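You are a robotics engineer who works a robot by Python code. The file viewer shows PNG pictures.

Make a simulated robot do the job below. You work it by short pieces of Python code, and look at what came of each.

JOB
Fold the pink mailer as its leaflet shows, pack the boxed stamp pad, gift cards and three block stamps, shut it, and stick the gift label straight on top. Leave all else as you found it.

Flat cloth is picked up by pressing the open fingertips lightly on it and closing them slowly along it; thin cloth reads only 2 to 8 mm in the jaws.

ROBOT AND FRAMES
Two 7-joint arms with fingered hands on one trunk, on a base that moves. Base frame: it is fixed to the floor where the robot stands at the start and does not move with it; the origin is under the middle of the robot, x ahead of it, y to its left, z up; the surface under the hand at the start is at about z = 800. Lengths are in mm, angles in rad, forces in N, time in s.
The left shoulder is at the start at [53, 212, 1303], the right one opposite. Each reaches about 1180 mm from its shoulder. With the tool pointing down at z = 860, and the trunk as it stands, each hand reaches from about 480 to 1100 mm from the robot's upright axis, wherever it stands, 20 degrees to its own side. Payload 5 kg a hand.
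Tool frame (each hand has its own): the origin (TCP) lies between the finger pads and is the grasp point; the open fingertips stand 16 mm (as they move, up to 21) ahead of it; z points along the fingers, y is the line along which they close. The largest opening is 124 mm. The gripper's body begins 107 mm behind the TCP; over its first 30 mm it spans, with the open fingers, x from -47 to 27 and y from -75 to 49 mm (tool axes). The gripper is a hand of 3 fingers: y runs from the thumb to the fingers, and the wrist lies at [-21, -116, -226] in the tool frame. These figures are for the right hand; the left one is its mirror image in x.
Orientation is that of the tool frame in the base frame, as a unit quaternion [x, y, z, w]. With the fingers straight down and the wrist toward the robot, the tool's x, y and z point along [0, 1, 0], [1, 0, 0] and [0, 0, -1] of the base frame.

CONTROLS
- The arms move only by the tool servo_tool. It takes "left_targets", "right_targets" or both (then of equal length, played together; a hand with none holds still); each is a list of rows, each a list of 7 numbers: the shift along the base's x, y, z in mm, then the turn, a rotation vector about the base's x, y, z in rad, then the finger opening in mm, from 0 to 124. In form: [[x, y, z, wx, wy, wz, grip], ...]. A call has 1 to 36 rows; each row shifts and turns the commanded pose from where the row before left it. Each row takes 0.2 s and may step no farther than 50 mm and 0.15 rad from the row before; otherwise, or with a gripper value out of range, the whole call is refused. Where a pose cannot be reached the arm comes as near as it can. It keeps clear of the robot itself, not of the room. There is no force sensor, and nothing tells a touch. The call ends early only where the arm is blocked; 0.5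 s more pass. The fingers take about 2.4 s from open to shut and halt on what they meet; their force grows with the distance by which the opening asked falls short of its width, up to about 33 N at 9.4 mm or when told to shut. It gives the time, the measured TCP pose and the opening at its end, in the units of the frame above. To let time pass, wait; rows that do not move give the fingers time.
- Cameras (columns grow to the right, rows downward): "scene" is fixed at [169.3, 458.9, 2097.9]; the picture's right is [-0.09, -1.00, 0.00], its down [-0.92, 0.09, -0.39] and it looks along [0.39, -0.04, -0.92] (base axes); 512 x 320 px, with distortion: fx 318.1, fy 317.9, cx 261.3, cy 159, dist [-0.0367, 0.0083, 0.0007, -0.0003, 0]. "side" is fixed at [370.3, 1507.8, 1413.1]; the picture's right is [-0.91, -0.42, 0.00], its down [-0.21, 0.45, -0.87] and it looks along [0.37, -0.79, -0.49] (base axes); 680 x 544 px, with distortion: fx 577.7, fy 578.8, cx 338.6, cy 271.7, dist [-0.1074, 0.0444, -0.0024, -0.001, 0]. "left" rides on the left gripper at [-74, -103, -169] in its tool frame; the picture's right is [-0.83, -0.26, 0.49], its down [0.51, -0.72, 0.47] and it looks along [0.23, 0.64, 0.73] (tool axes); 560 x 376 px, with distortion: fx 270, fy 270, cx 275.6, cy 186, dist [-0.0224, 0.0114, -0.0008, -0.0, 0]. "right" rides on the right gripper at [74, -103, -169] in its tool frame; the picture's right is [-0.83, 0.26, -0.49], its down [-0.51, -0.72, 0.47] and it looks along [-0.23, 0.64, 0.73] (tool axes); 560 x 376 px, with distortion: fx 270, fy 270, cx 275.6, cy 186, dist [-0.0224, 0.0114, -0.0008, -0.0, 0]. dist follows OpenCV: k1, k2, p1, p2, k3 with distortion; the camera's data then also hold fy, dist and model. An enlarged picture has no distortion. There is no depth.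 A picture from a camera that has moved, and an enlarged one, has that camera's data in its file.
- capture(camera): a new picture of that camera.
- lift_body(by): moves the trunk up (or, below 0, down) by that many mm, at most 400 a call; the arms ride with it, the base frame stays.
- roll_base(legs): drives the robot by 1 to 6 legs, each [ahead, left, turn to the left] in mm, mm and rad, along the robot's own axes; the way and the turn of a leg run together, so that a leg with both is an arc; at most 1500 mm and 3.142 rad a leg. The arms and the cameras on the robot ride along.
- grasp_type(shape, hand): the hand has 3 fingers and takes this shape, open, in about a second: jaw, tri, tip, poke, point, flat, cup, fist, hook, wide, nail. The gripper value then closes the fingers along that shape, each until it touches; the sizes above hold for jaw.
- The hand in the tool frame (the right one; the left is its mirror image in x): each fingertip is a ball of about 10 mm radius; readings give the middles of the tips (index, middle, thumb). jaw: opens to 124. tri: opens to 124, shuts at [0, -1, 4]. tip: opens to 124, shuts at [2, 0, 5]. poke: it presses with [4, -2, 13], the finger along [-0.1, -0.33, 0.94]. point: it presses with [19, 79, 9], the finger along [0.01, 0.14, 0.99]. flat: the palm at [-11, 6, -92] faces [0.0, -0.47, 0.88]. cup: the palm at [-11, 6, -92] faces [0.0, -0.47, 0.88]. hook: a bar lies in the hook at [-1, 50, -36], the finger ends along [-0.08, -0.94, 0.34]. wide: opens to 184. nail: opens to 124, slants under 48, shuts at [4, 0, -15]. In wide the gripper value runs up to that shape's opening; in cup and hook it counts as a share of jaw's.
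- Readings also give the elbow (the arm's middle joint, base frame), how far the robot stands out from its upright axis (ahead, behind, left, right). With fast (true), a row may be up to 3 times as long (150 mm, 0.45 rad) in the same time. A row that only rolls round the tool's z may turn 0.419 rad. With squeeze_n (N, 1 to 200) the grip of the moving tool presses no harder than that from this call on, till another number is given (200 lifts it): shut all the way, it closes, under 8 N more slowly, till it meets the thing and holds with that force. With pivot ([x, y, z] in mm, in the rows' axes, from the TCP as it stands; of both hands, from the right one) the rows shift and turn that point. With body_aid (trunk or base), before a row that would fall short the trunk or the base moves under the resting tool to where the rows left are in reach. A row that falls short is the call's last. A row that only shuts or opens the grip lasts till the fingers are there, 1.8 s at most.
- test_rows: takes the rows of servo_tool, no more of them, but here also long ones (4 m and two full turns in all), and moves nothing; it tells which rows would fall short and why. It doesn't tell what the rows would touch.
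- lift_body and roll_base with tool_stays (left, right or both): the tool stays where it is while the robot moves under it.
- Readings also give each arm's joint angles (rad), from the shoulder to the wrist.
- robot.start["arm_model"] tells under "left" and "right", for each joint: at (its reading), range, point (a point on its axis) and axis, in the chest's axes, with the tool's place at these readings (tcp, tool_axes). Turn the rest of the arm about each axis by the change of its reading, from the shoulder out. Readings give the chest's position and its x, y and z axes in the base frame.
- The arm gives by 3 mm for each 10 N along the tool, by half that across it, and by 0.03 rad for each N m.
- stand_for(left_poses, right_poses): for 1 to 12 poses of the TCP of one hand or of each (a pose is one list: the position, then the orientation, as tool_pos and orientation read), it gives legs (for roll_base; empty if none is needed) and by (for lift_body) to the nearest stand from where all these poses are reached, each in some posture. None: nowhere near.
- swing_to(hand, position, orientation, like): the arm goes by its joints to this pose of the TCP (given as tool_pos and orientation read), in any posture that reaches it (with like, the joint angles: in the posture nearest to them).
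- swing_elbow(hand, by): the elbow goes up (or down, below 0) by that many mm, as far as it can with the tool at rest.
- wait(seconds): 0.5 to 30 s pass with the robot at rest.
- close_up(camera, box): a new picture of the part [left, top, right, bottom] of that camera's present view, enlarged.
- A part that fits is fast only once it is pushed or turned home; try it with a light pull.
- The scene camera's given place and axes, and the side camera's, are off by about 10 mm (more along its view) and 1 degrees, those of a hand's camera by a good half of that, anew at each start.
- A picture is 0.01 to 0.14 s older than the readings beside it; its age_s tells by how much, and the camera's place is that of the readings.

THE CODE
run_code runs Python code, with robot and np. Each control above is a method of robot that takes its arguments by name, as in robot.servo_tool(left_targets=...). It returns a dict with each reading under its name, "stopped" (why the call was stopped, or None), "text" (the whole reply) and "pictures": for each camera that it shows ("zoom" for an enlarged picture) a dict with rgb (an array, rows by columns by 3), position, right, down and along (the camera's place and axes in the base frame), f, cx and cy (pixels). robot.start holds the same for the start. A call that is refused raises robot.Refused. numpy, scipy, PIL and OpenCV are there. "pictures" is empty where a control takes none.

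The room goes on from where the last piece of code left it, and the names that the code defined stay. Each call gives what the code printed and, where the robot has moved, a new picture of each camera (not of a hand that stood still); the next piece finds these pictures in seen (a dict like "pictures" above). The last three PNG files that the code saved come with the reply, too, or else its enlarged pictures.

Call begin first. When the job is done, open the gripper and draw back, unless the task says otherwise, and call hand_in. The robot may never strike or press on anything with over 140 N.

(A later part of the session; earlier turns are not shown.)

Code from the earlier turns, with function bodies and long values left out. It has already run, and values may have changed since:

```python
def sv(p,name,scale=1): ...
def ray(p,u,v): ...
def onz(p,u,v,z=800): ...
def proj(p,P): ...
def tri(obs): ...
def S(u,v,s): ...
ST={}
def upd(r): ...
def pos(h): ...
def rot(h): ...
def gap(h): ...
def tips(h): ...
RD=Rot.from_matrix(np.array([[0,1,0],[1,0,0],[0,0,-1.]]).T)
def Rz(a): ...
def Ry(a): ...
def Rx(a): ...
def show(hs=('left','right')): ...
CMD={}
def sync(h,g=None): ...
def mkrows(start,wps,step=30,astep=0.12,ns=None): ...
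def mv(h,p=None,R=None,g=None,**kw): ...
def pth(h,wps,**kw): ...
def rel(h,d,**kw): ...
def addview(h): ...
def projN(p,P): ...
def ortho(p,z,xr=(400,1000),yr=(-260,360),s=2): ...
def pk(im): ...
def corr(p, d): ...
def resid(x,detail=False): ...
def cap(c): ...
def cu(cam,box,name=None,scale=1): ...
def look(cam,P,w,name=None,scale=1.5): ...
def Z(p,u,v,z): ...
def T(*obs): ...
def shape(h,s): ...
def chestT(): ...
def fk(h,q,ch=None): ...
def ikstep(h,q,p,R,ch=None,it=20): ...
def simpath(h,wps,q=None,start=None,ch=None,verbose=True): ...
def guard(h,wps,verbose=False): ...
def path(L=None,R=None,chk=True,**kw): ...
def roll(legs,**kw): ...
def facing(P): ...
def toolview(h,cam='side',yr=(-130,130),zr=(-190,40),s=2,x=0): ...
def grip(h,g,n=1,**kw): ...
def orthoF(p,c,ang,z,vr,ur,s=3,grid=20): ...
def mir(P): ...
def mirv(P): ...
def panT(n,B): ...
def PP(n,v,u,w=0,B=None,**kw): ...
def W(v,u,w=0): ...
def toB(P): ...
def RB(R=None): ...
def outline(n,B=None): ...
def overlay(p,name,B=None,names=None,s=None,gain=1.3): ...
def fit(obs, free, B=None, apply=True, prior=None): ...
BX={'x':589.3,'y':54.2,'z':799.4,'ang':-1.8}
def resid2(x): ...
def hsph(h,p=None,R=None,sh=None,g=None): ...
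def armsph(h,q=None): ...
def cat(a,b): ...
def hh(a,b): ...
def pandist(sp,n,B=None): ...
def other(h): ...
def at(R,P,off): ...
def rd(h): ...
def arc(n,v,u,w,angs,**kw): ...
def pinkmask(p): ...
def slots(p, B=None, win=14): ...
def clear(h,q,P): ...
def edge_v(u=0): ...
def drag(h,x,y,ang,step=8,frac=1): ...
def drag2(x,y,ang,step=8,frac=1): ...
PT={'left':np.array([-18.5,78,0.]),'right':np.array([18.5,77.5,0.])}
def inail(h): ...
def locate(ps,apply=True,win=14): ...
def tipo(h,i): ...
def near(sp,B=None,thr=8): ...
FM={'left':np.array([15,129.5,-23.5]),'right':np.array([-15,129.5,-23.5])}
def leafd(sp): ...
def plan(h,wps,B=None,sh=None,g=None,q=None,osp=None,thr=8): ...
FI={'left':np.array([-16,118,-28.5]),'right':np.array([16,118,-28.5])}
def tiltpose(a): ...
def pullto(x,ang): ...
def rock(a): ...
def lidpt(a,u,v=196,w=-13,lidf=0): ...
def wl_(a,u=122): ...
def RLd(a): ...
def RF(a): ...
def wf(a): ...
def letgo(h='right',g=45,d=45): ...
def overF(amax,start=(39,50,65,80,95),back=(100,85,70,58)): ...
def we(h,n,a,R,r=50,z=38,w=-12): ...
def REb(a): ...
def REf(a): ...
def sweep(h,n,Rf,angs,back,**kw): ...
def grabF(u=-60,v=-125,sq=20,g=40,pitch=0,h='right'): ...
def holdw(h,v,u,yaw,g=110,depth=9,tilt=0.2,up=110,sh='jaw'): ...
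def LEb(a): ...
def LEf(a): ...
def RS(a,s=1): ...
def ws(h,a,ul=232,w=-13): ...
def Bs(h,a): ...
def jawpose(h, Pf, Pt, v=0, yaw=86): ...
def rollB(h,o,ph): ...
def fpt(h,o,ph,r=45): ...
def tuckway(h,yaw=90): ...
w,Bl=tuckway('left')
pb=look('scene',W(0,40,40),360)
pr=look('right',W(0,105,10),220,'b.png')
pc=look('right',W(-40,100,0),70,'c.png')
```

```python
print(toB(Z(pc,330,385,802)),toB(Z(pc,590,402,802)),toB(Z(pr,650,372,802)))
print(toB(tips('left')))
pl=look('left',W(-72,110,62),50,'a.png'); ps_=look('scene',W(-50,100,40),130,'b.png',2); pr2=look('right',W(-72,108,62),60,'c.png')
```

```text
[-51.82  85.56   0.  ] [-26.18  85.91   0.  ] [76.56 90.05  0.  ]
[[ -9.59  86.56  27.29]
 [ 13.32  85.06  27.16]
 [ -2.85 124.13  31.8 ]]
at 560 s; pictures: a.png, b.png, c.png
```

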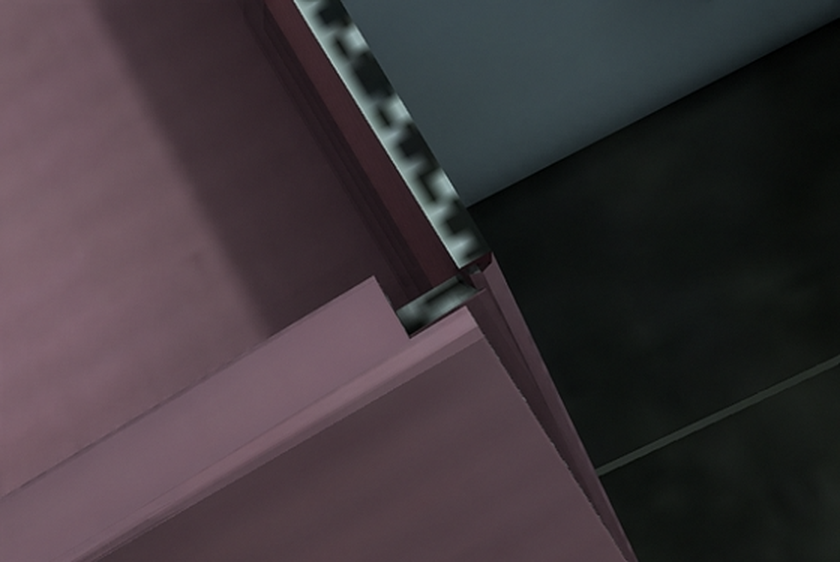

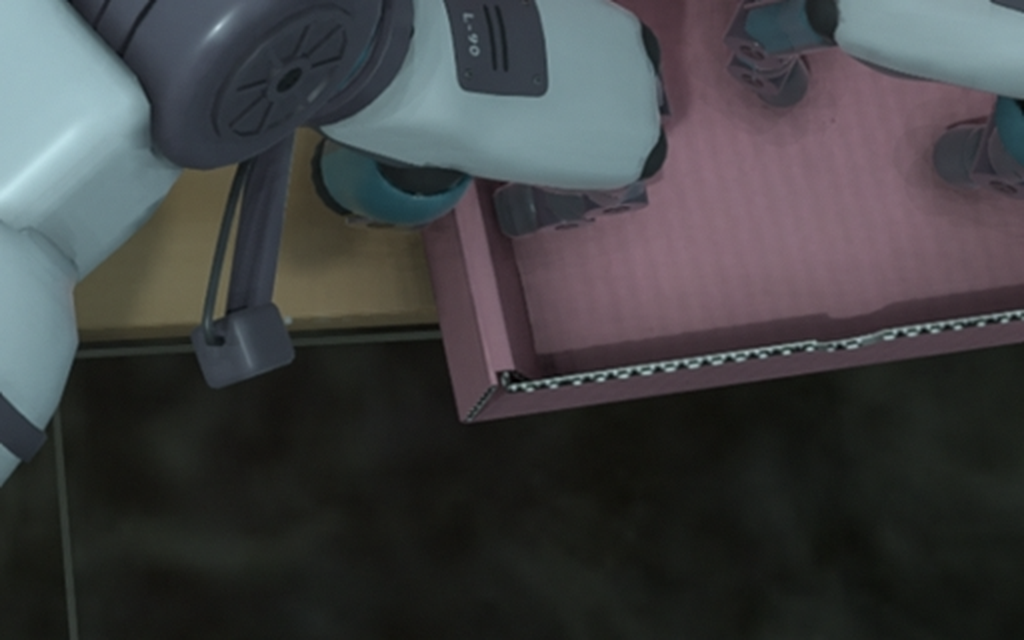

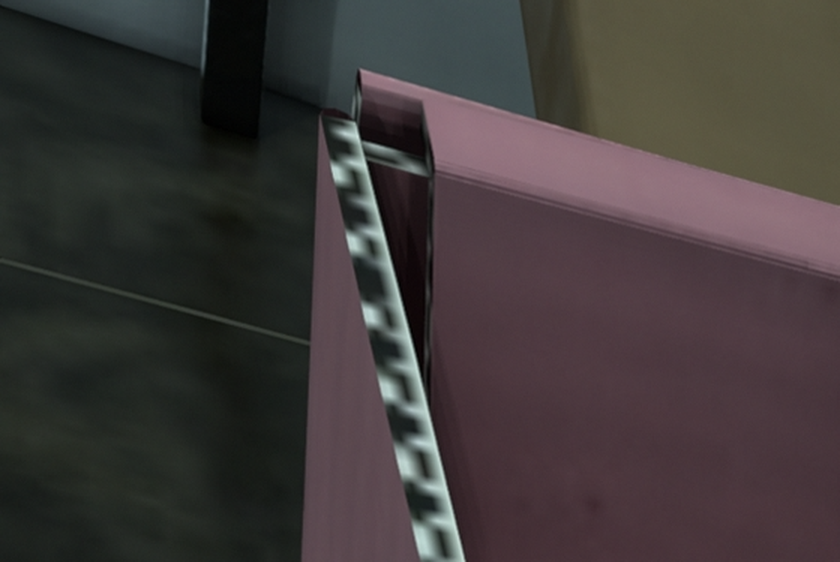

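```python
for nm,a,b in(('roll inner',(374,277),(434,163)),('roll outer',(410,337),(423,101)),('outer top',(468,307),(361,70)),('F top in',(462,268),(355,121)),('F top out',(488,255),(323,120))):
    X,r=T((pl,*a),(pr2,*b)); print(nm,toB(X),r)
show()
```

```text
roll inner [-70.34 110.47  65.31] [0.6 0.6]
roll outer [-70.33 116.76  66.08] [0.5 0.5]
outer top [-74.59 117.49  66.69] [0.6 0.6]
F top in [-75.51 113.41  65.09] [0.5 0.5]
F top out [-77.53 113.26  64.59] [0.7 0.7]
left p [459.4 210.8 833.9] y [ 0.07 -1.   -0.04] z [-0.    0.04 -1.  ] gap 27.4 jaw elb [195.8 658.9 991.9] q [ 1.09  0.51 -0.96  1.77  1.2  -1.26 -0.57]
right p [480.6  55.9 818.5] y [ 0.6  0.8 -0. ] z [-0.  0. -1.] gap 48.1 jaw elb [  41.8 -220.6  916.8] q [ 0.63  0.57 -0.32  1.89  0.94 -1.34 -0.45]
t 560.3 out [705.0, 260.0, 513.0, 551.0] base [-155.1, 235.7, 0.001] chest [-121.6, 235.3, 1311.1]
at 560 s; pictures: none, as the robot has not moved
```

```python
grip('left',34,2)
p_,R_,g_=jawpose('left',(88,16),(129,17)); print(p_,g_)
mv('left',p_-[0,0,1.5],R_,34,step=4); rd('left'); print(toB(tips('left')))
print(grip('left',0,2)); rd('left'); print(toB(tips('left')))
pr=look('right',W(0,105,10),220,'a.png')
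mv('left',W(0,113,20.5),None,0,step=2); rd('left'); print(toB(tips('left'))); rd('right')
pr=look('right',W(0,105,10),220,'b.png'); pc=look('right',W(-40,100,0),70,'c.png')
```

```text
[459.71 209.3  823.53] 20.812193308819754
  err left [-1.11 -0.4   2.37] [-0. -0.  0.]
[459.7 209.3 822. ] [458.6 208.9 824.4] [-0.004, -0.003, 0.002] [[-7.4, 24.6, 5.4], [16.1, 27.8, 5.3], [-0.6, -16.8, 0.7]] 33.0
[[ -8.62  82.33  16.05]
 [ 15.05  80.83  16.09]
 [ -4.82 123.9   22.34]]
16.7
[459.7 209.3 822. ] [458.2 212.3 823. ] [0.0, 0.001, 0.005] [[-9.2, 13.7, 2.8], [15.3, 15.7, 2.7], [-1.3, -9.0, -0.3]] 16.7
[[-11.36  96.38  17.63]
 [ 13.22  96.2   17.62]
 [ -5.15 119.45  21.68]]
  err left [-3.93 -2.1   1.9 ] [-0.01  0.    0.  ]
[461.2 214.9 822.5] [457.3 212.8 824.4] [-0.008, 0.003, 0.0] [[-8.1, 14.4, 4.6], [15.4, 16.3, 2.3], [-1.3, -9.0, -0.3]] 14.9
[[-11.16  96.38  17.34]
 [ 12.43  96.06  19.49]
 [ -5.98 120.02  23.01]]
[479.5  54.7 810.5] [480.7  55.4 818.6] [0.004, 0.002, -0.004] [[7.6, 32.6, 3.8], [-16.4, 34.1, 4.9], [0.4, -33.5, 3.1]] 48.2
at 565 s; pictures: scene, left, side, a.png, b.png, c.png
```

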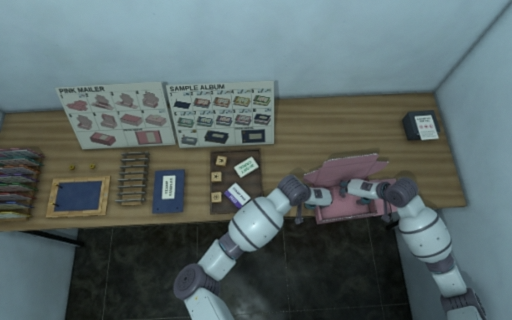

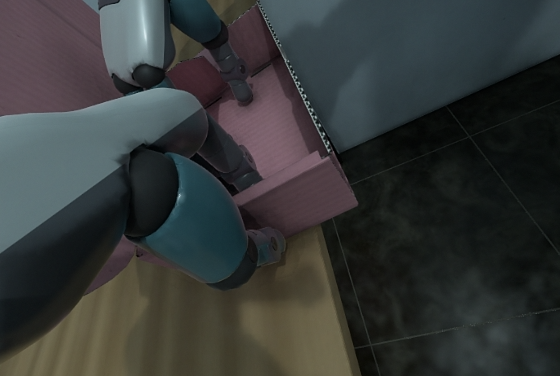

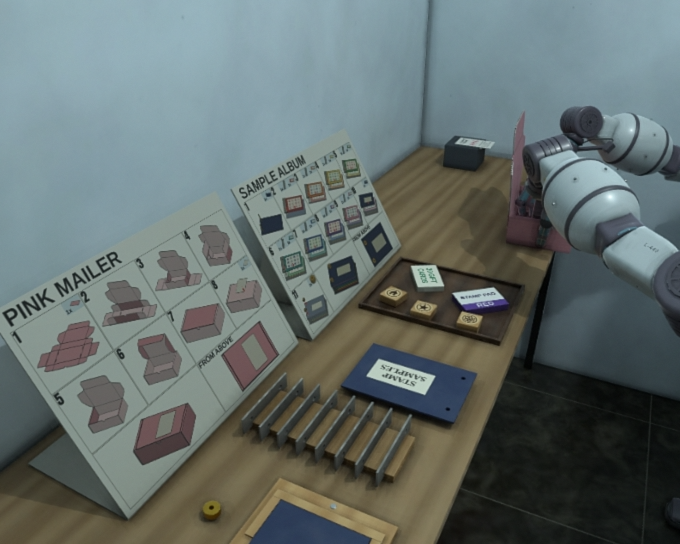

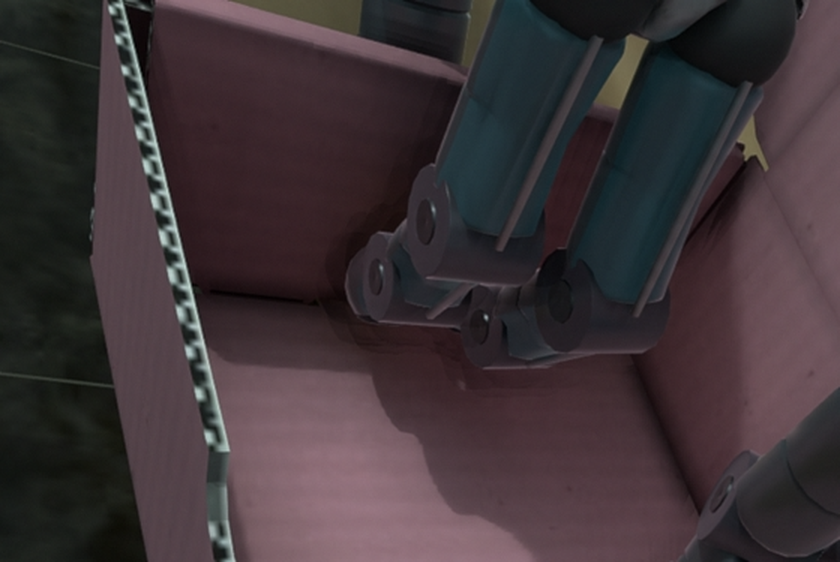

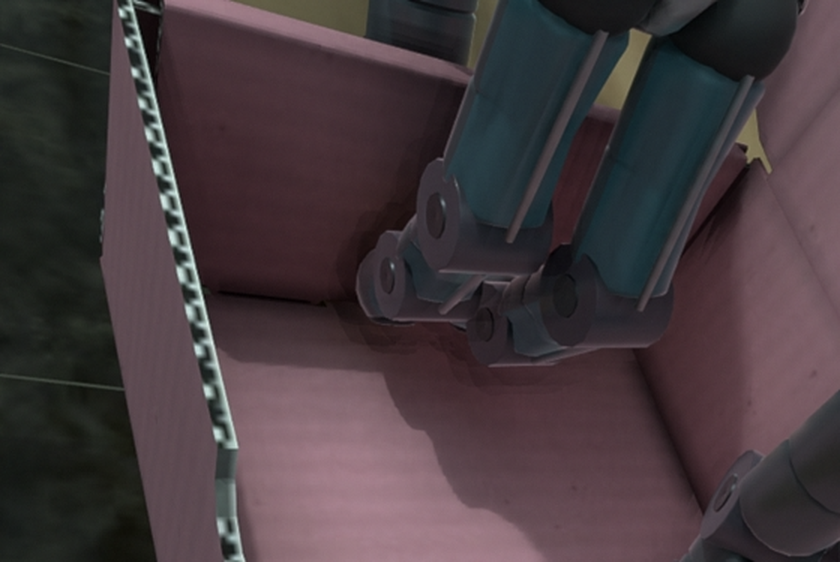

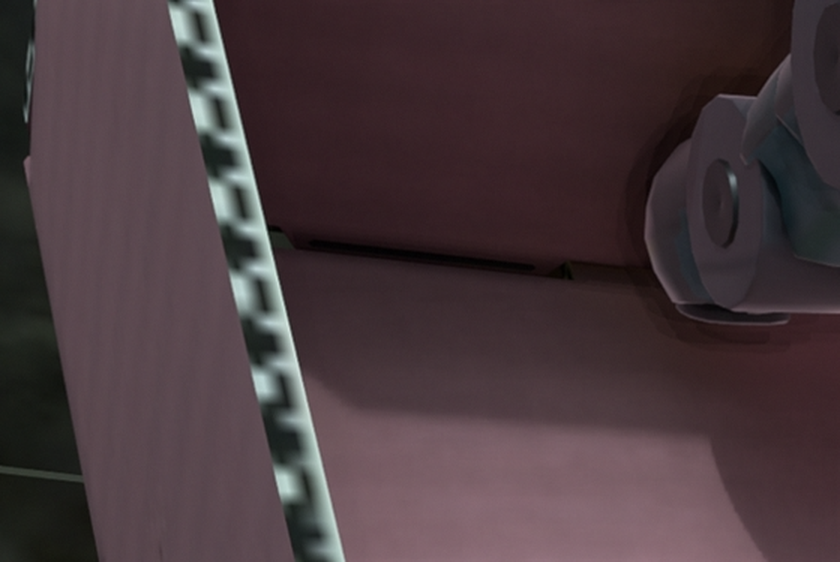

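```python
mv('left',W(-3,111,21),None,0,step=2)
print(grip('left',24,2)); print(grip('left',45,2)); rel('left',[0,0,90],step=15)
pr=look('right',W(0,105,10),220,'b.png'); pc=look('right',W(40,105,0),70,'c.png'); pb=look('scene',W(0,40,40),420); overlay(pb,'a.png',B=dict(BX,oL=90,rL=90,iL=90),s=2);
```

```text
22.8
43.8
at 570 s; pictures: scene, left, side, b.png, c.png, a.png
```

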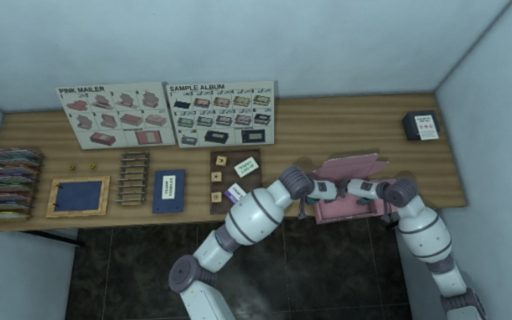

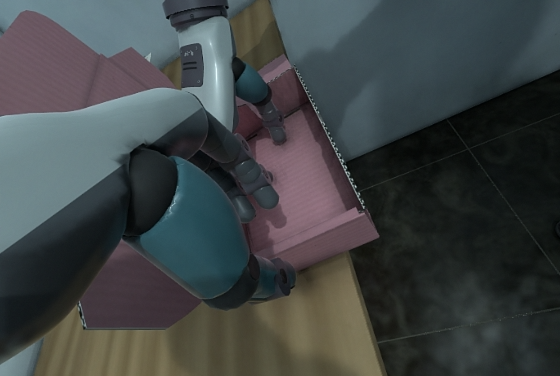

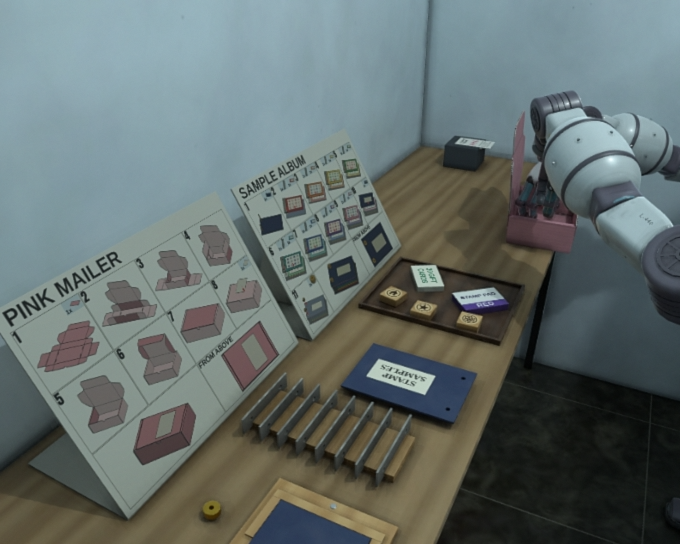

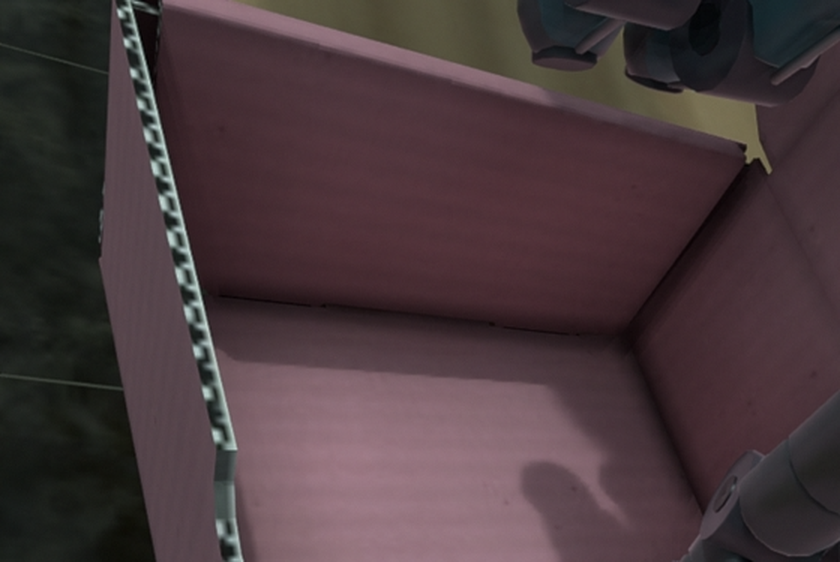

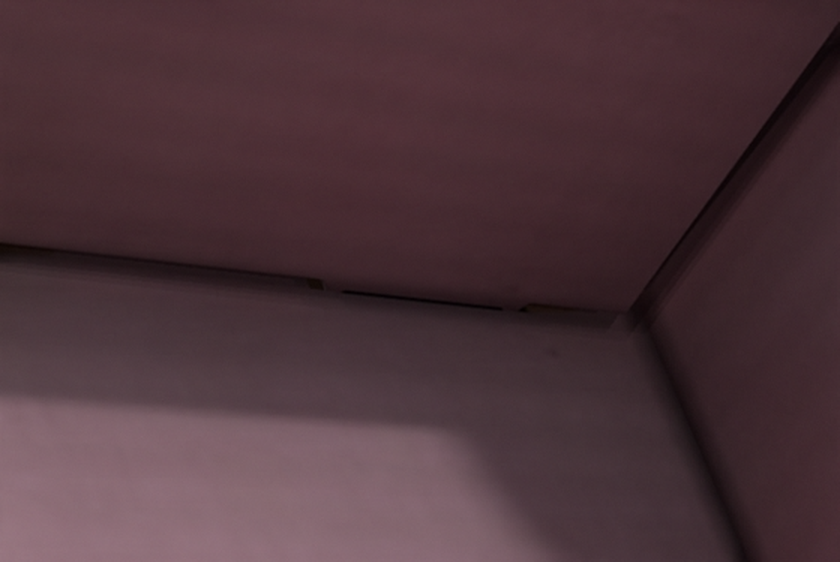

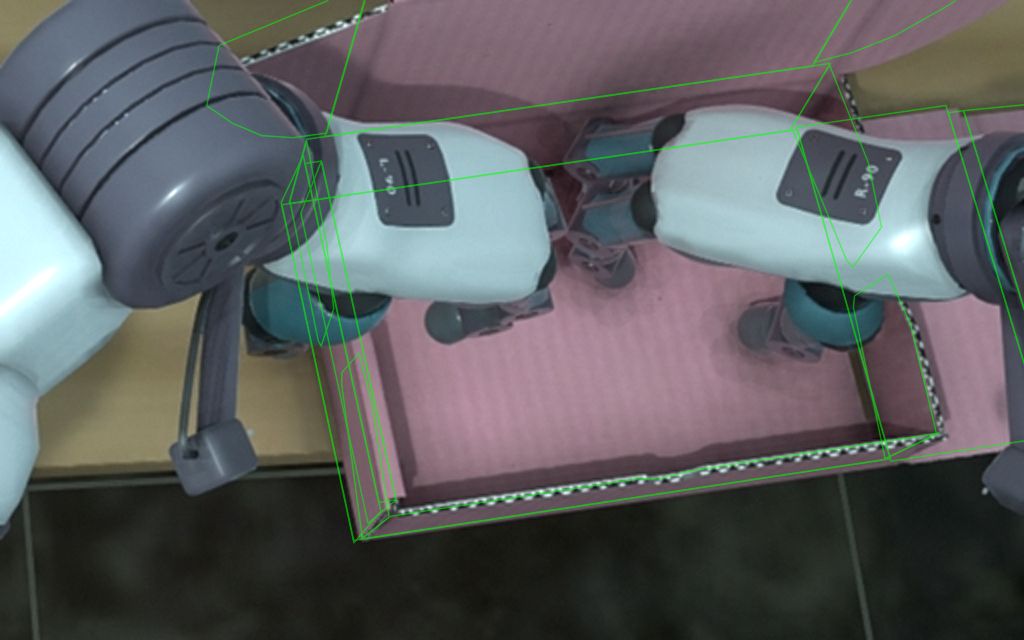

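```python
BX.update(oL=90,rL=90,iL=90,B=88,F=88,eFL=90,eBL=90,y=BX['y']-1.2)
mv('left',CMD['left'][0]+[-30,180,60],RB(Rz(-50)*RD))
rel('right',[0,0,110]); mv('right',W(-80,-25,135),RB(RD))
roll([[0,110,0]]); show()
grip('right',40); mv('right',W(-80,-25,135),RB(RD)); sync('right')
grabF(u=-28,sq=25)
drag('right',474,250,-6,step=10)
pb=look('scene',W(0,0,40),520); overlay(pb,'b.png',s=2); print(edge_v(-200),edge_v(100))
```

```text
left p [428.8 502.4 973.9] y [ 0.69 -0.72  0.  ] z [-0. -0. -1.] gap 43.8 jaw elb [  95.   924.4 1065.6] q [ 0.96  0.92 -0.66  2.21  1.07 -1.27  0.14]
right p [390.  179.9 938.2] y [1.   0.06 0.  ] z [ 0.  0. -1.] gap 50.5 jaw elb [ 10.7 -70.6 884.4] q [ 0.55  0.46 -0.3   2.4   0.29 -1.77  0.51]
t 577.7 out [659.0, 260.0, 675.0, 500.0] base [-155.8, 343.1, 0.0] chest [-120.2, 345.3, 1310.1]
  err right [-1.1  -2.18 -2.1 ] [ 0. -0. -0.]
0 [394.  68. 912.] q [ 2.3  0.5 -1.6  0.4]     {}
1 [394.  68. 857.] q [ 2.3  0.4 -1.5  0.4]     {}
  err right [ 2.09 -0.59  1.57] [0. 0. 0.]
0.3 [[12.1, 4.1, 5.4], [-14.9, 6.1, 4.2], [1.4, -12.8, 3.1]]
-31.010343097752582 -53.11982845112368
at 588 s; pictures: scene, right, left, side, b.png
```

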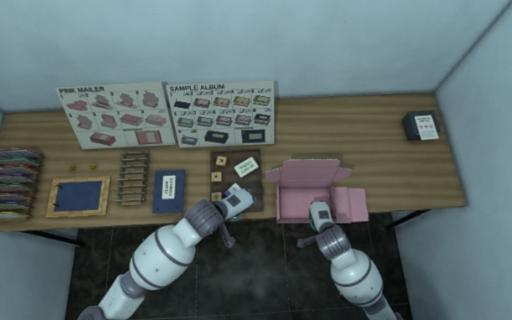

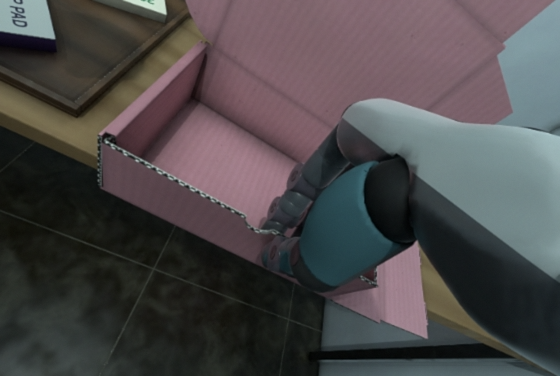

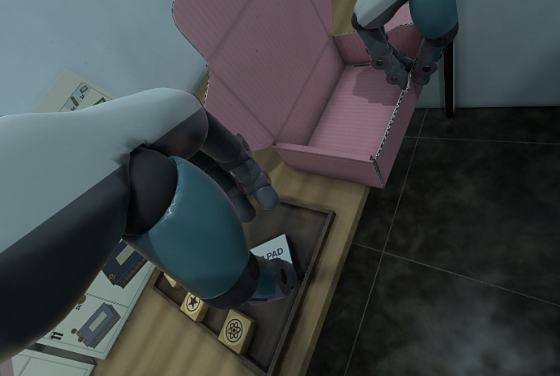

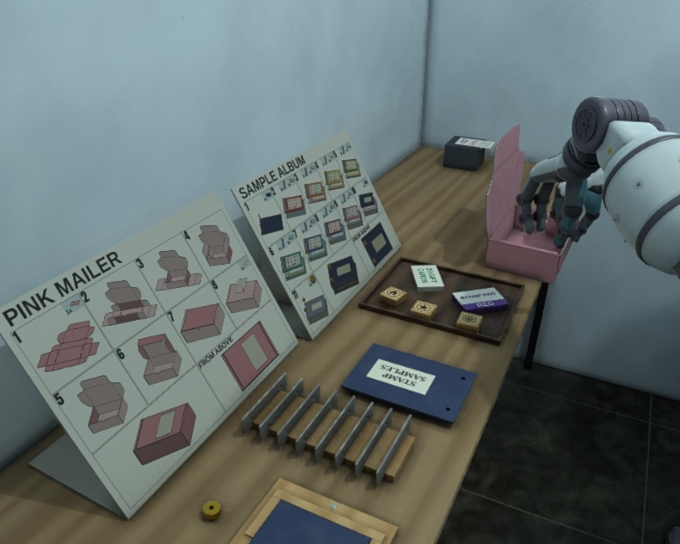

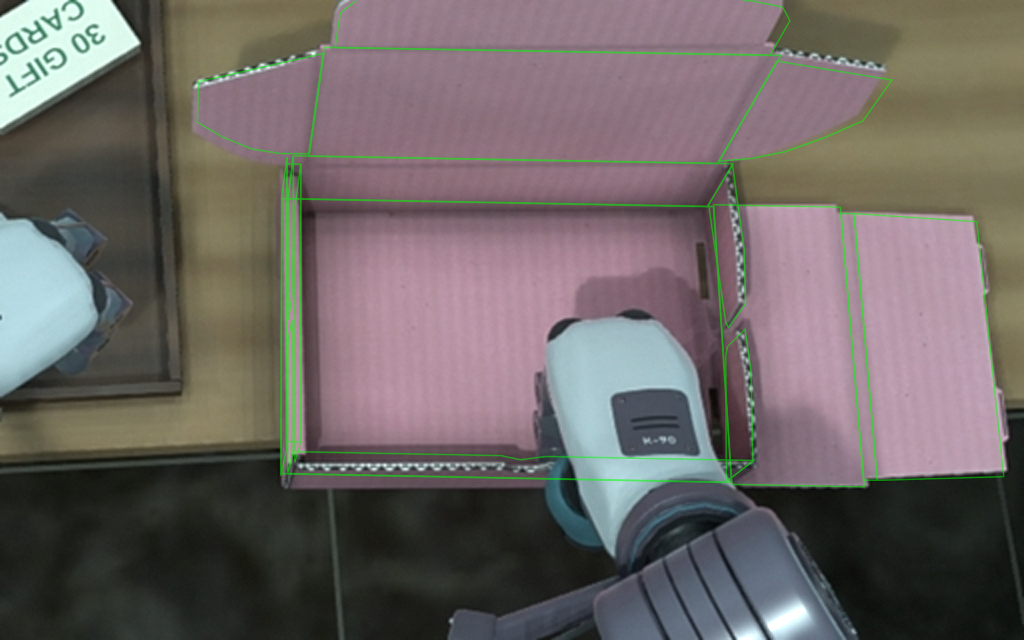

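```python
fit([(pb,836,206,'oR',75,-184),(pb,867,487,'oR',-75,-184),(pb,973,216,'iR',68.3,-256.3),(pb,1006,473,'iR',-68.3,-256.3),(pb,701,243,'base',54.5,-109),(pb,283,488,'base',-75,117)],['x','y','ang'])
drag('right',BX['x']-1,BX['y'],BX['ang']-2,step=8)
letgo(g=40,d=70)
mv('right',W(-100,-230,130),RB(Rz(30)*Ry(10)*RD)); sync('right')
holdw('left',8,48,-50,g=50,depth=8)
pb=look('scene',W(0,-40,40),460); pl=cap('left'); locate([pb,pl]); overlay(pb,'b.png',s=2); overlay(pl,'a.png',s=1.8); print(edge_v(-200),edge_v(100))
```

```text
{'x': 470.0, 'y': 250.3, 'ang': -4.6} res [ 0.4 -0.   0.2 -0.7 -0.   0.8  0.1 -0.4 -0.4  0.2 -0.3  0.1]
  err right [ 2.44 -1.72  1.37] [-0.   -0.    0.01]
  err right [ 0.96 -2.68 -0.1 ] [ 0. -0.  0.]
0 [483. 297. 826.] q [ 1.8  0.8 -1.2  0. ]     {'base': (9.7, 'mid2'), 'B': (1.4, 'mid0'), 'lid': (1.7, 'mid0'), 'table': (11.7, 'mid2')}
1 [483. 297. 810.] q [ 1.8  0.8 -1.1 -0. ]     {'base': (-5.8, 'mid2'), 'B': (0.9, 'mid0'), 'lid': (5.5, 'mid0'), 'table': (-3.8, 'mid2')}
  err left [ 0.09 -0.    9.9 ] [-0. -0.  0.]
[482.5 297.  810.5] [482.6 297.  820.4] [-0.005, -0.002, 0.0] [[-8.2, 35.2, 4.8], [15.1, 34.2, 5.0], [-0.1, -36.4, 3.1]] 50.0
slots [((39.2, -109), array([498.2, 139.5]), 0.78), ((39.2, -109), array([498.39, 143.25]), 0.76)]
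-23.7438836961893 -49.24762814667997
at 599 s; pictures: scene, right, left, side, b.png, a.png
```

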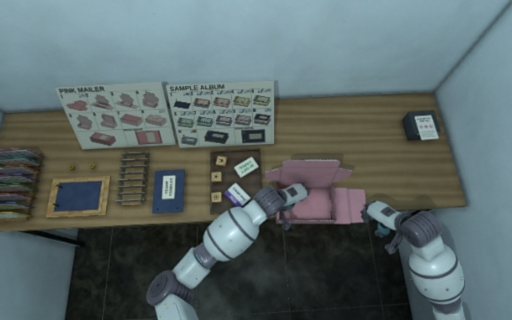

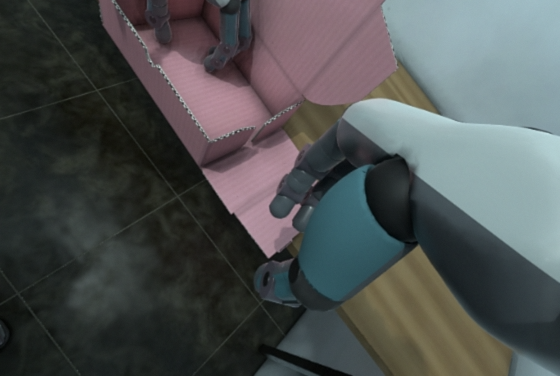

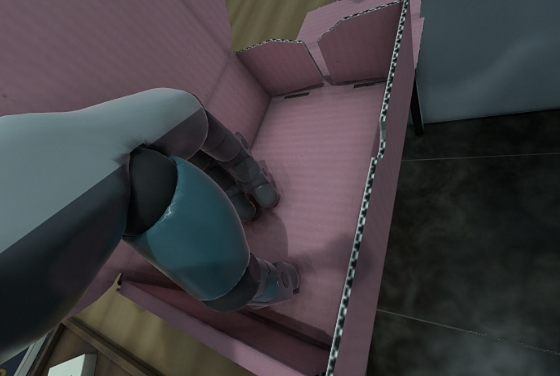

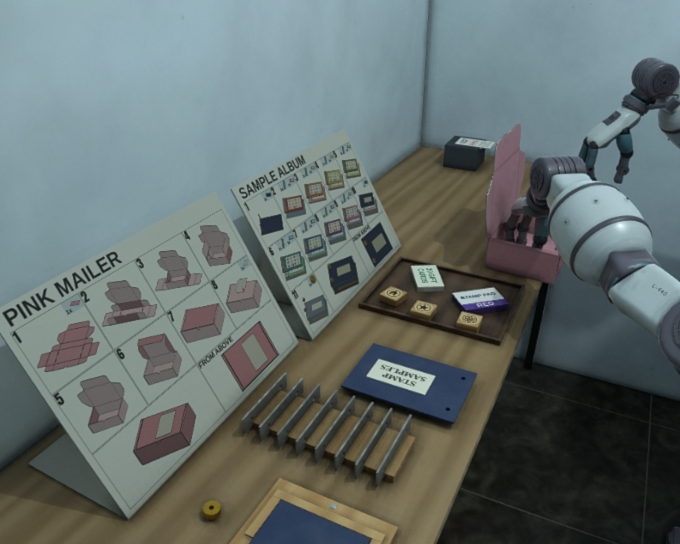

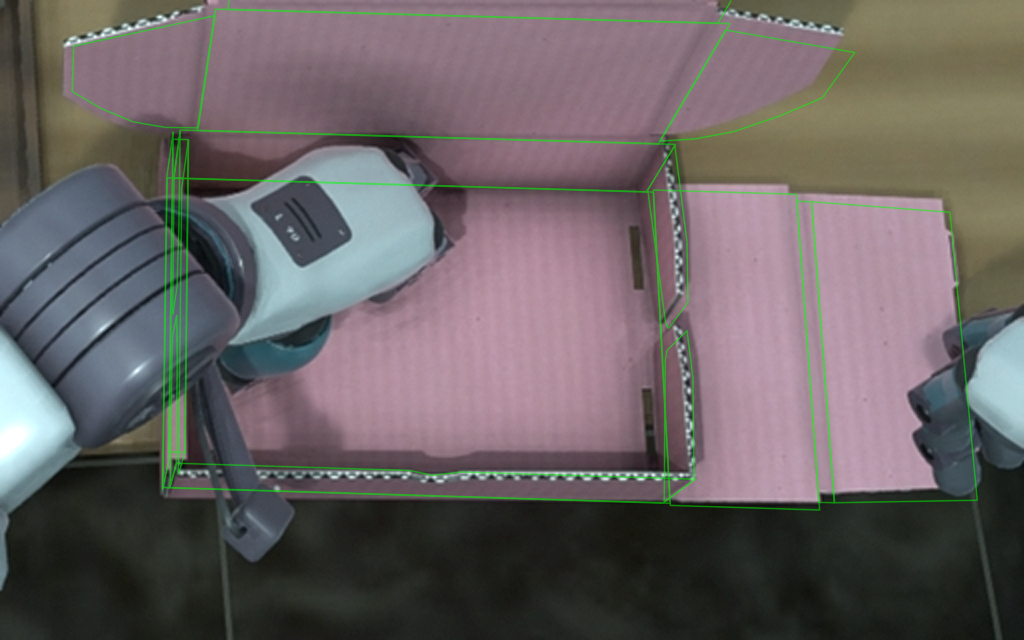

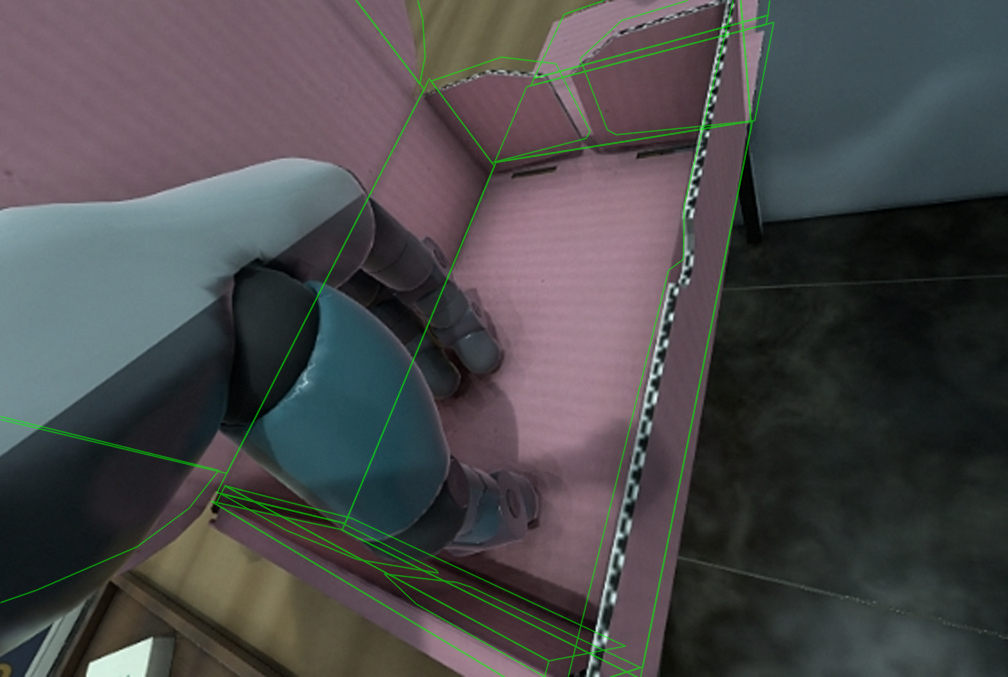

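```python
import inspect
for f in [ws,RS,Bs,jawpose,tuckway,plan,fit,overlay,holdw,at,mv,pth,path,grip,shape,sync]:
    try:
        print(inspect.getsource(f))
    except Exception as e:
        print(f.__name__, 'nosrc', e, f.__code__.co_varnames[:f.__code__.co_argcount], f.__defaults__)
print(BX); print(FM,FI,PT)
show()
```

```text
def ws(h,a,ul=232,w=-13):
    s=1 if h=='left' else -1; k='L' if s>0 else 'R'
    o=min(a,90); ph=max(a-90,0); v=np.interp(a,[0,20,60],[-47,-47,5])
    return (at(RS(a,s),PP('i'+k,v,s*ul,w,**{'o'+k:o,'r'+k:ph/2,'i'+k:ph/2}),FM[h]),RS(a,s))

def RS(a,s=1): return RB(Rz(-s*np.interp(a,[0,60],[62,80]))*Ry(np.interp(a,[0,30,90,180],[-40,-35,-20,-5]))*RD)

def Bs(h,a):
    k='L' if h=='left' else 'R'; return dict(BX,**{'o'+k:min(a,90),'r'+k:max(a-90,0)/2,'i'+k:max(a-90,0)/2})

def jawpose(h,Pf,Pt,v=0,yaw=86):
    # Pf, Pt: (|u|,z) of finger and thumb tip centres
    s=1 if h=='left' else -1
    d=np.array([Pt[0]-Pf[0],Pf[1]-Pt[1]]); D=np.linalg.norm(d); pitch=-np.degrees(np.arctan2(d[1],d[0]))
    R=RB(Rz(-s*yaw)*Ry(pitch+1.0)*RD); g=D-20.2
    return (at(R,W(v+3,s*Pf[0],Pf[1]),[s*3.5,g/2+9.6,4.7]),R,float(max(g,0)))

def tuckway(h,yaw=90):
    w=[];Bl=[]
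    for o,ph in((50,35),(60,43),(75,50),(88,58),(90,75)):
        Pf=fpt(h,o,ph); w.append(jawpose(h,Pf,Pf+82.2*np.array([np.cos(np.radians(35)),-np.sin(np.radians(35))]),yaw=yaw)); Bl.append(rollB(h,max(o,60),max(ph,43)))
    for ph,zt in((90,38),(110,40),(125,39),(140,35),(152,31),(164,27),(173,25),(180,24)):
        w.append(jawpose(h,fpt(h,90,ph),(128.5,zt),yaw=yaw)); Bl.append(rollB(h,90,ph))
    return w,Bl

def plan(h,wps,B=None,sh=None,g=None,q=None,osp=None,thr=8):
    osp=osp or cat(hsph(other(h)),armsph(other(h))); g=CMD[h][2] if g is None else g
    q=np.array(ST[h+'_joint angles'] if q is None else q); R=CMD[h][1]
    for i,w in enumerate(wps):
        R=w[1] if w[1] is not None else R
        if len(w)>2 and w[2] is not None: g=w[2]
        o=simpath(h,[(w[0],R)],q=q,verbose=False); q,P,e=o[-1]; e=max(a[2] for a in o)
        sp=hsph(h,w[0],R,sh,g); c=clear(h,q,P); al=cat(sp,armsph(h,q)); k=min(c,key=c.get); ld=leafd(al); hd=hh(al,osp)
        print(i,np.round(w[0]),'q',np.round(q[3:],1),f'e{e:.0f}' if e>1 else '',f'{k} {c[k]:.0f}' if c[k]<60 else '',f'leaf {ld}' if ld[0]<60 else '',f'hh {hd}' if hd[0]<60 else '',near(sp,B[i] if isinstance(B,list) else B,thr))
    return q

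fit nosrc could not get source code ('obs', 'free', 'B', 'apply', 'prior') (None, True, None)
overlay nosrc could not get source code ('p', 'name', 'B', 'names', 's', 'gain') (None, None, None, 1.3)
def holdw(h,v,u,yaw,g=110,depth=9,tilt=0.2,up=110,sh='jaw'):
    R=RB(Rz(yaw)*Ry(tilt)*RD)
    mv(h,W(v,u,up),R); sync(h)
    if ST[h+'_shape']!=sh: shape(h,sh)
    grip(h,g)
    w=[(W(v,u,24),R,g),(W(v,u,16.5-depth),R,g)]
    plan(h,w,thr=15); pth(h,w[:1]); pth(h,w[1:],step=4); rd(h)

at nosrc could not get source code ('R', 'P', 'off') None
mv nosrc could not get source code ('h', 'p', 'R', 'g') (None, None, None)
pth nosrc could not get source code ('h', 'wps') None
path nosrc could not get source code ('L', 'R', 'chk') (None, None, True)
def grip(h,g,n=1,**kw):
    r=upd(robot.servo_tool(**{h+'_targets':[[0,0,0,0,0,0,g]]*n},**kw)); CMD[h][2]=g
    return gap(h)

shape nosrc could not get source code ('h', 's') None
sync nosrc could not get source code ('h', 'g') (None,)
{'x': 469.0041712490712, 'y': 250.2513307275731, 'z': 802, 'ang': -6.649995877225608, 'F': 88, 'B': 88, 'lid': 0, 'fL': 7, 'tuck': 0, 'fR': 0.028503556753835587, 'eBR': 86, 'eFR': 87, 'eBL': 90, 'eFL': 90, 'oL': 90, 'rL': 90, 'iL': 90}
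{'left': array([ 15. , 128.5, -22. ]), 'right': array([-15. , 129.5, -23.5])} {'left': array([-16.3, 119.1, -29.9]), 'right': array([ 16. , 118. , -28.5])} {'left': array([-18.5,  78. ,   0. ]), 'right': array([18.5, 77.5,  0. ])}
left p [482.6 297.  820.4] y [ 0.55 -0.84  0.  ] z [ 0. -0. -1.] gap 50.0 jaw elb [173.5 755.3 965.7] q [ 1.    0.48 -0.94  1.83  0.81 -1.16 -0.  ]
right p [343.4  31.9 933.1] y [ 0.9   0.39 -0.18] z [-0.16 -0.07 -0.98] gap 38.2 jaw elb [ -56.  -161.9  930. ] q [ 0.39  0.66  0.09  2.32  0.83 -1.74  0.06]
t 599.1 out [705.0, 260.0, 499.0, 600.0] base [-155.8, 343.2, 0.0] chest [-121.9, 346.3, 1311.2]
at 599 s; pictures: none, as the robot has not moved
```

```python
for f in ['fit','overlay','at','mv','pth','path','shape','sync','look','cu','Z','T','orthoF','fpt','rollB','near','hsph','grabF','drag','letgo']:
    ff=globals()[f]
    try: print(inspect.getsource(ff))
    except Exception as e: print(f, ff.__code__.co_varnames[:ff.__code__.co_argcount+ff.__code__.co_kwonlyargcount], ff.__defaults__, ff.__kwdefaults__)
print(pb['s'])
BX.setdefault('oR',0)
r=fit([(pb,788,185,'oR',75,-184),(pb,819,502,'oR',-75,-184),(pb,941,199,'iR',68.3,-256.3),(pb,634,226,'base',54.5,-109),(pb,639,289,'base',24,-109),(pb,646,389,'base',-24,-109),(pb,162,497,'base',-75,117)],['x','y','ang'])
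print(BX)
p=look('scene',W(0,-50,0),560,'a.png',2)
overlay(p,'b.png')
```

```text
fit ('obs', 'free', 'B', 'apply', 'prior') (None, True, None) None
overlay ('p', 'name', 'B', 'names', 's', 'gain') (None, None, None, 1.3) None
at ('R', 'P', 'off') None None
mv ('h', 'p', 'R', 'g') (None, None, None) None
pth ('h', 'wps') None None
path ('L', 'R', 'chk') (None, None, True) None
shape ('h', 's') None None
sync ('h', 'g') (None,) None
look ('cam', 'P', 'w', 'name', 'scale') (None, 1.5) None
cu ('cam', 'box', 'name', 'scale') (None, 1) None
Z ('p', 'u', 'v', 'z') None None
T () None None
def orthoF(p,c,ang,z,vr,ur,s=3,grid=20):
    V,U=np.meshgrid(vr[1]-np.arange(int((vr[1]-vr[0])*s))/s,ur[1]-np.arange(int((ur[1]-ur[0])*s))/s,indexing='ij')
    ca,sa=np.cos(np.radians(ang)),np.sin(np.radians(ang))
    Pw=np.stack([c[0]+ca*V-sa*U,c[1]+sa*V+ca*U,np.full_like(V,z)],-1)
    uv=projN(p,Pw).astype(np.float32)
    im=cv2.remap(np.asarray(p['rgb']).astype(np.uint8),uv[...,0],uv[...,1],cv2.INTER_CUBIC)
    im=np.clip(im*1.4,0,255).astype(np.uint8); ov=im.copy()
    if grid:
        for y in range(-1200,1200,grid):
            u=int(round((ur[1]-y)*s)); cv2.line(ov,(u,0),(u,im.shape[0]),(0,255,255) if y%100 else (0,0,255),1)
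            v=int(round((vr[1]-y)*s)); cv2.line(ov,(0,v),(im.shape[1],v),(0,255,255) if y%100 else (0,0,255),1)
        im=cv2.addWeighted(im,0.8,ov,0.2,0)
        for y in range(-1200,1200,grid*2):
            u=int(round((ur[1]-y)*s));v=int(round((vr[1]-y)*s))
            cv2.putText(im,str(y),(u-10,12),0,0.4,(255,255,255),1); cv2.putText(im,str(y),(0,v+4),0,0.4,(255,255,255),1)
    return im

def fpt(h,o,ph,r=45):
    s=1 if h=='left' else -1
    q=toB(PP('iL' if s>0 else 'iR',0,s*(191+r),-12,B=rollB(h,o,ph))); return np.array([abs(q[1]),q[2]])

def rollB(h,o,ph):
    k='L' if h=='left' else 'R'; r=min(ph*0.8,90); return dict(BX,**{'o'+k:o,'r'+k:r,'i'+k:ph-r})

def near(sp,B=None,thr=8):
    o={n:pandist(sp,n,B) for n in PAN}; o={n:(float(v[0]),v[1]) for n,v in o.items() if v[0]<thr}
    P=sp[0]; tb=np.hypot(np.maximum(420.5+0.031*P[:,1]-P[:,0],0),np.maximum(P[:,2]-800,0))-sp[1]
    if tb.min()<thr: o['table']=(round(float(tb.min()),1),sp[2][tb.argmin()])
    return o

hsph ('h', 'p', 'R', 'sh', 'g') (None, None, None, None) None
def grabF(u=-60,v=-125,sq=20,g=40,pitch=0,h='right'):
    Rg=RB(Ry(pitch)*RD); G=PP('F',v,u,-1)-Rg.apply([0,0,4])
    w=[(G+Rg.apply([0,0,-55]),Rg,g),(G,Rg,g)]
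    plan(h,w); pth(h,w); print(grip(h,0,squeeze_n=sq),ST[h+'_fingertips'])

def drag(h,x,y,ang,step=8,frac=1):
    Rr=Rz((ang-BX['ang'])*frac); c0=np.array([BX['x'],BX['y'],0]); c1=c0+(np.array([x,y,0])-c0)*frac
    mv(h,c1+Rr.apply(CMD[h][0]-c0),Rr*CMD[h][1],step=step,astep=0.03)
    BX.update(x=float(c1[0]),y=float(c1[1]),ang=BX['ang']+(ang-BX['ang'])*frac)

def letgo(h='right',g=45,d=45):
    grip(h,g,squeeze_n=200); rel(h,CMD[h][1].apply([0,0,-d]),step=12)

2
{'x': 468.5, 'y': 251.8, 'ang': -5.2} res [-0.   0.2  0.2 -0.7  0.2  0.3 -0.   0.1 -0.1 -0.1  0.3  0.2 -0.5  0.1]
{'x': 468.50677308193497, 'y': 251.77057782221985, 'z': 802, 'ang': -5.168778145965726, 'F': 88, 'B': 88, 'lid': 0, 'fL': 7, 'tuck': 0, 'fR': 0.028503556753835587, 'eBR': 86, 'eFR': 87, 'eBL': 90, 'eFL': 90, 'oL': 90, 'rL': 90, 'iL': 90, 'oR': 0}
at 599 s; pictures: a.png, b.png
```

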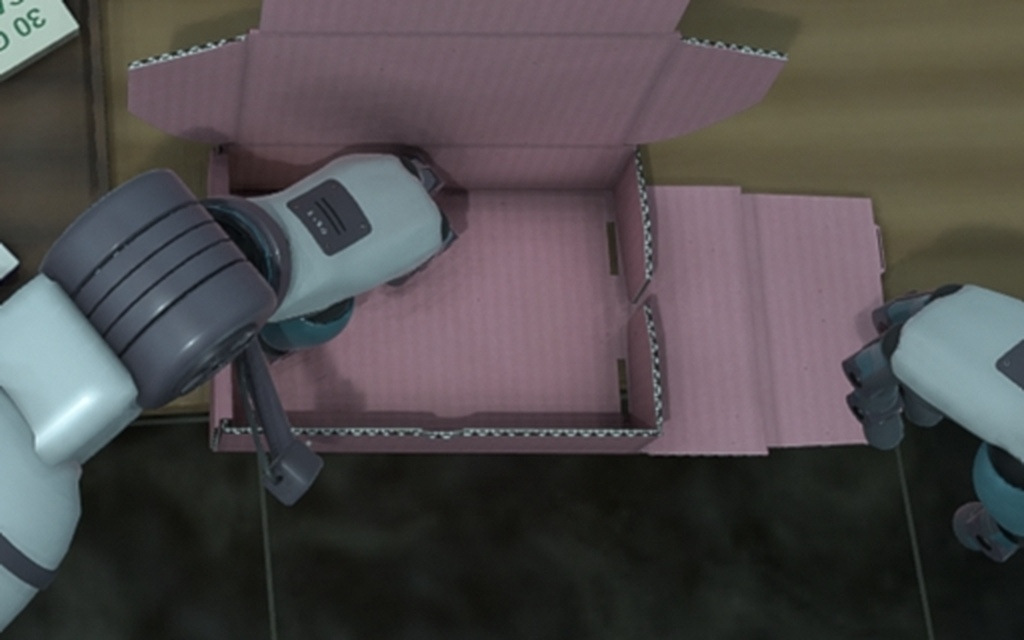

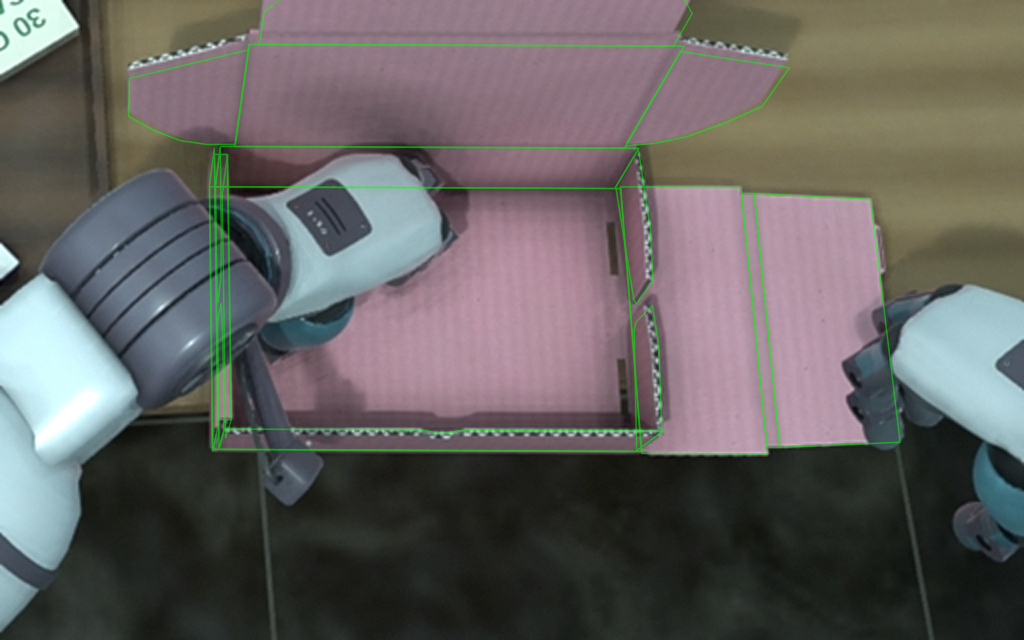

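```python
FM['right']=np.array([-15,128.5,-22.])
h='right'
R0=RS(0,-1)
pre=[(at(R0,W(-110,-290,60),FM[h]),R0),(at(R0,W(-110,-290,-20),FM[h]),R0),(at(R0,W(-47,-232,-20),FM[h]),R0)]
A=[0,10,20,35,50,65,80,90,105,120,135,150,165,180]
q=plan(h,pre,sh='flat',g=124,thr=15)
q=plan(h,[ws(h,a) for a in A],B=[Bs(h,a) for a in A],sh='flat',g=124,q=q)
print([edge_v(u) for u in (-120,-184,-232,-256)])
```

```text
0 [274. -89. 763.] q [ 1.7  1.9 -1.4 -1.6]     {}
1 [274. -89. 683.] q [ 1.5  1.9 -1.4 -1.7]     {}
2 [342. -37. 683.] q [ 1.5  1.8 -1.4 -1.7]     {'iR': (5.0, 'mid1'), 'table': (11.1, 'mid2')}
0 [342. -37. 690.] q [ 1.5  1.8 -1.4 -1.6]     {'iR': (-2.0, 'mid1')}
1 [344. -43. 712.] q [ 1.5  1.8 -1.4 -1.6]     {'iR': (0.5, 'mid2')}
2 [347. -46. 735.] q [ 1.6  1.8 -1.4 -1.6]     {'iR': (0.5, 'mid2')}
3 [371. -45. 768.] q [ 1.6  1.8 -1.5 -1.5]     {'iR': (0.7, 'mid2')}
4 [397. -38. 799.] q [ 1.6  1.8 -1.5 -1.4]     {'iR': (0.8, 'mid2')}
5 [415. -23. 825.] q [ 1.6  1.7 -1.5 -1.3]     {'iR': (1.0, 'mid2')}
6 [417.   0. 844.] q [ 1.7  1.7 -1.5 -1.2]     {'iR': (1.2, 'mid2')}
7 [418.  17. 853.] q [ 1.8  1.6 -1.5 -1.2]     {'iR': (1.4, 'mid2')}
8 [418.  27. 860.] q [ 1.8  1.6 -1.5 -1.1]     {'iR': (1.6, 'mid2')}
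9 [419.  36. 864.] q [ 1.8  1.5 -1.5 -1.1]     {'iR': (1.9, 'mid2')}
10 [419.  46. 865.] q [ 1.9  1.5 -1.5 -1. ]     {'iR': (2.1, 'mid2')}
11 [419.  54. 864.] q [ 1.9  1.4 -1.5 -1. ]     {'iR': (2.3, 'mid2')}
12 [420.  60. 860.] q [ 1.9  1.4 -1.5 -1. ]     {'iR': (2.4, 'mid2')}
13 [420.  64. 855.] q [ 1.9  1.4 -1.5 -0.9]    hh (58, 'mid2', 'index0') {'iR': (2.5, 'mid2')}
[np.float64(-33.095972068277774), np.float64(-29.30615174765461), np.float64(-26.46378650718725), np.float64(-25.042603886953543)]
at 599 s; pictures: none, as the robot has not moved
```

```python
h='right'
mv(h,pre[0][0]+[0,0,110],R0)
shape(h,'flat'); sync(h); print(ST[h+'_fingertips'])
pth(h,pre[:2]); rd(h); sync(h)
print('tips',tips(h), [tipo(h,i) for i in range(3)])
pth(h,pre[2:],step=12); rd(h)
print([toB(t) for t in tips(h)])
p=look('scene',W(0,-150,0),400,'a.png',2)
```

```text
err right [-0.45  2.39  1.85] [-0.   -0.   -0.01]
right flat 118.8 [[15.9, 115.9, -28.6], [-15.3, 127.3, -18.5], [57.6, 65.0, -56.3]]
[[15.9, 115.9, -28.6], [-15.3, 127.3, -18.5], [57.6, 65.0, -56.3]]
[274.2 -89.5 682.5] [273.4 -89.8 683.1] [-0.002, -0.001, 0.002] [[17.7, 119.2, -29.8], [-15.0, 130.7, -23.2], [54.2, 68.6, -58.1]] 118.8
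tips [[297.82 -19.46 782.42]
 [332.35 -26.35 784.81]
 [236.18 -47.31 771.58]] [array([ 17.7, 119.2, -29.8]), array([-15. , 130.7, -23.2]), array([ 54.2,  68.6, -58.1])]
  err right [ 0.78 -0.79 -2.95] [-0.  0.  0.]
[342.1 -37.4 682.5] [342.9 -38.2 679.6] [-0.004, 0.0, 0.0] [[17.7, 119.2, -29.8], [-15.0, 130.7, -23.2], [51.2, 69.0, -58.8]] 118.8
[array([ -80.74, -227.72,  -23.22]), array([ -45.74, -231.53,  -20.86]), array([-137.12, -262.44,  -33.15])]
at 607 s; pictures: scene, right, side, a.png
```

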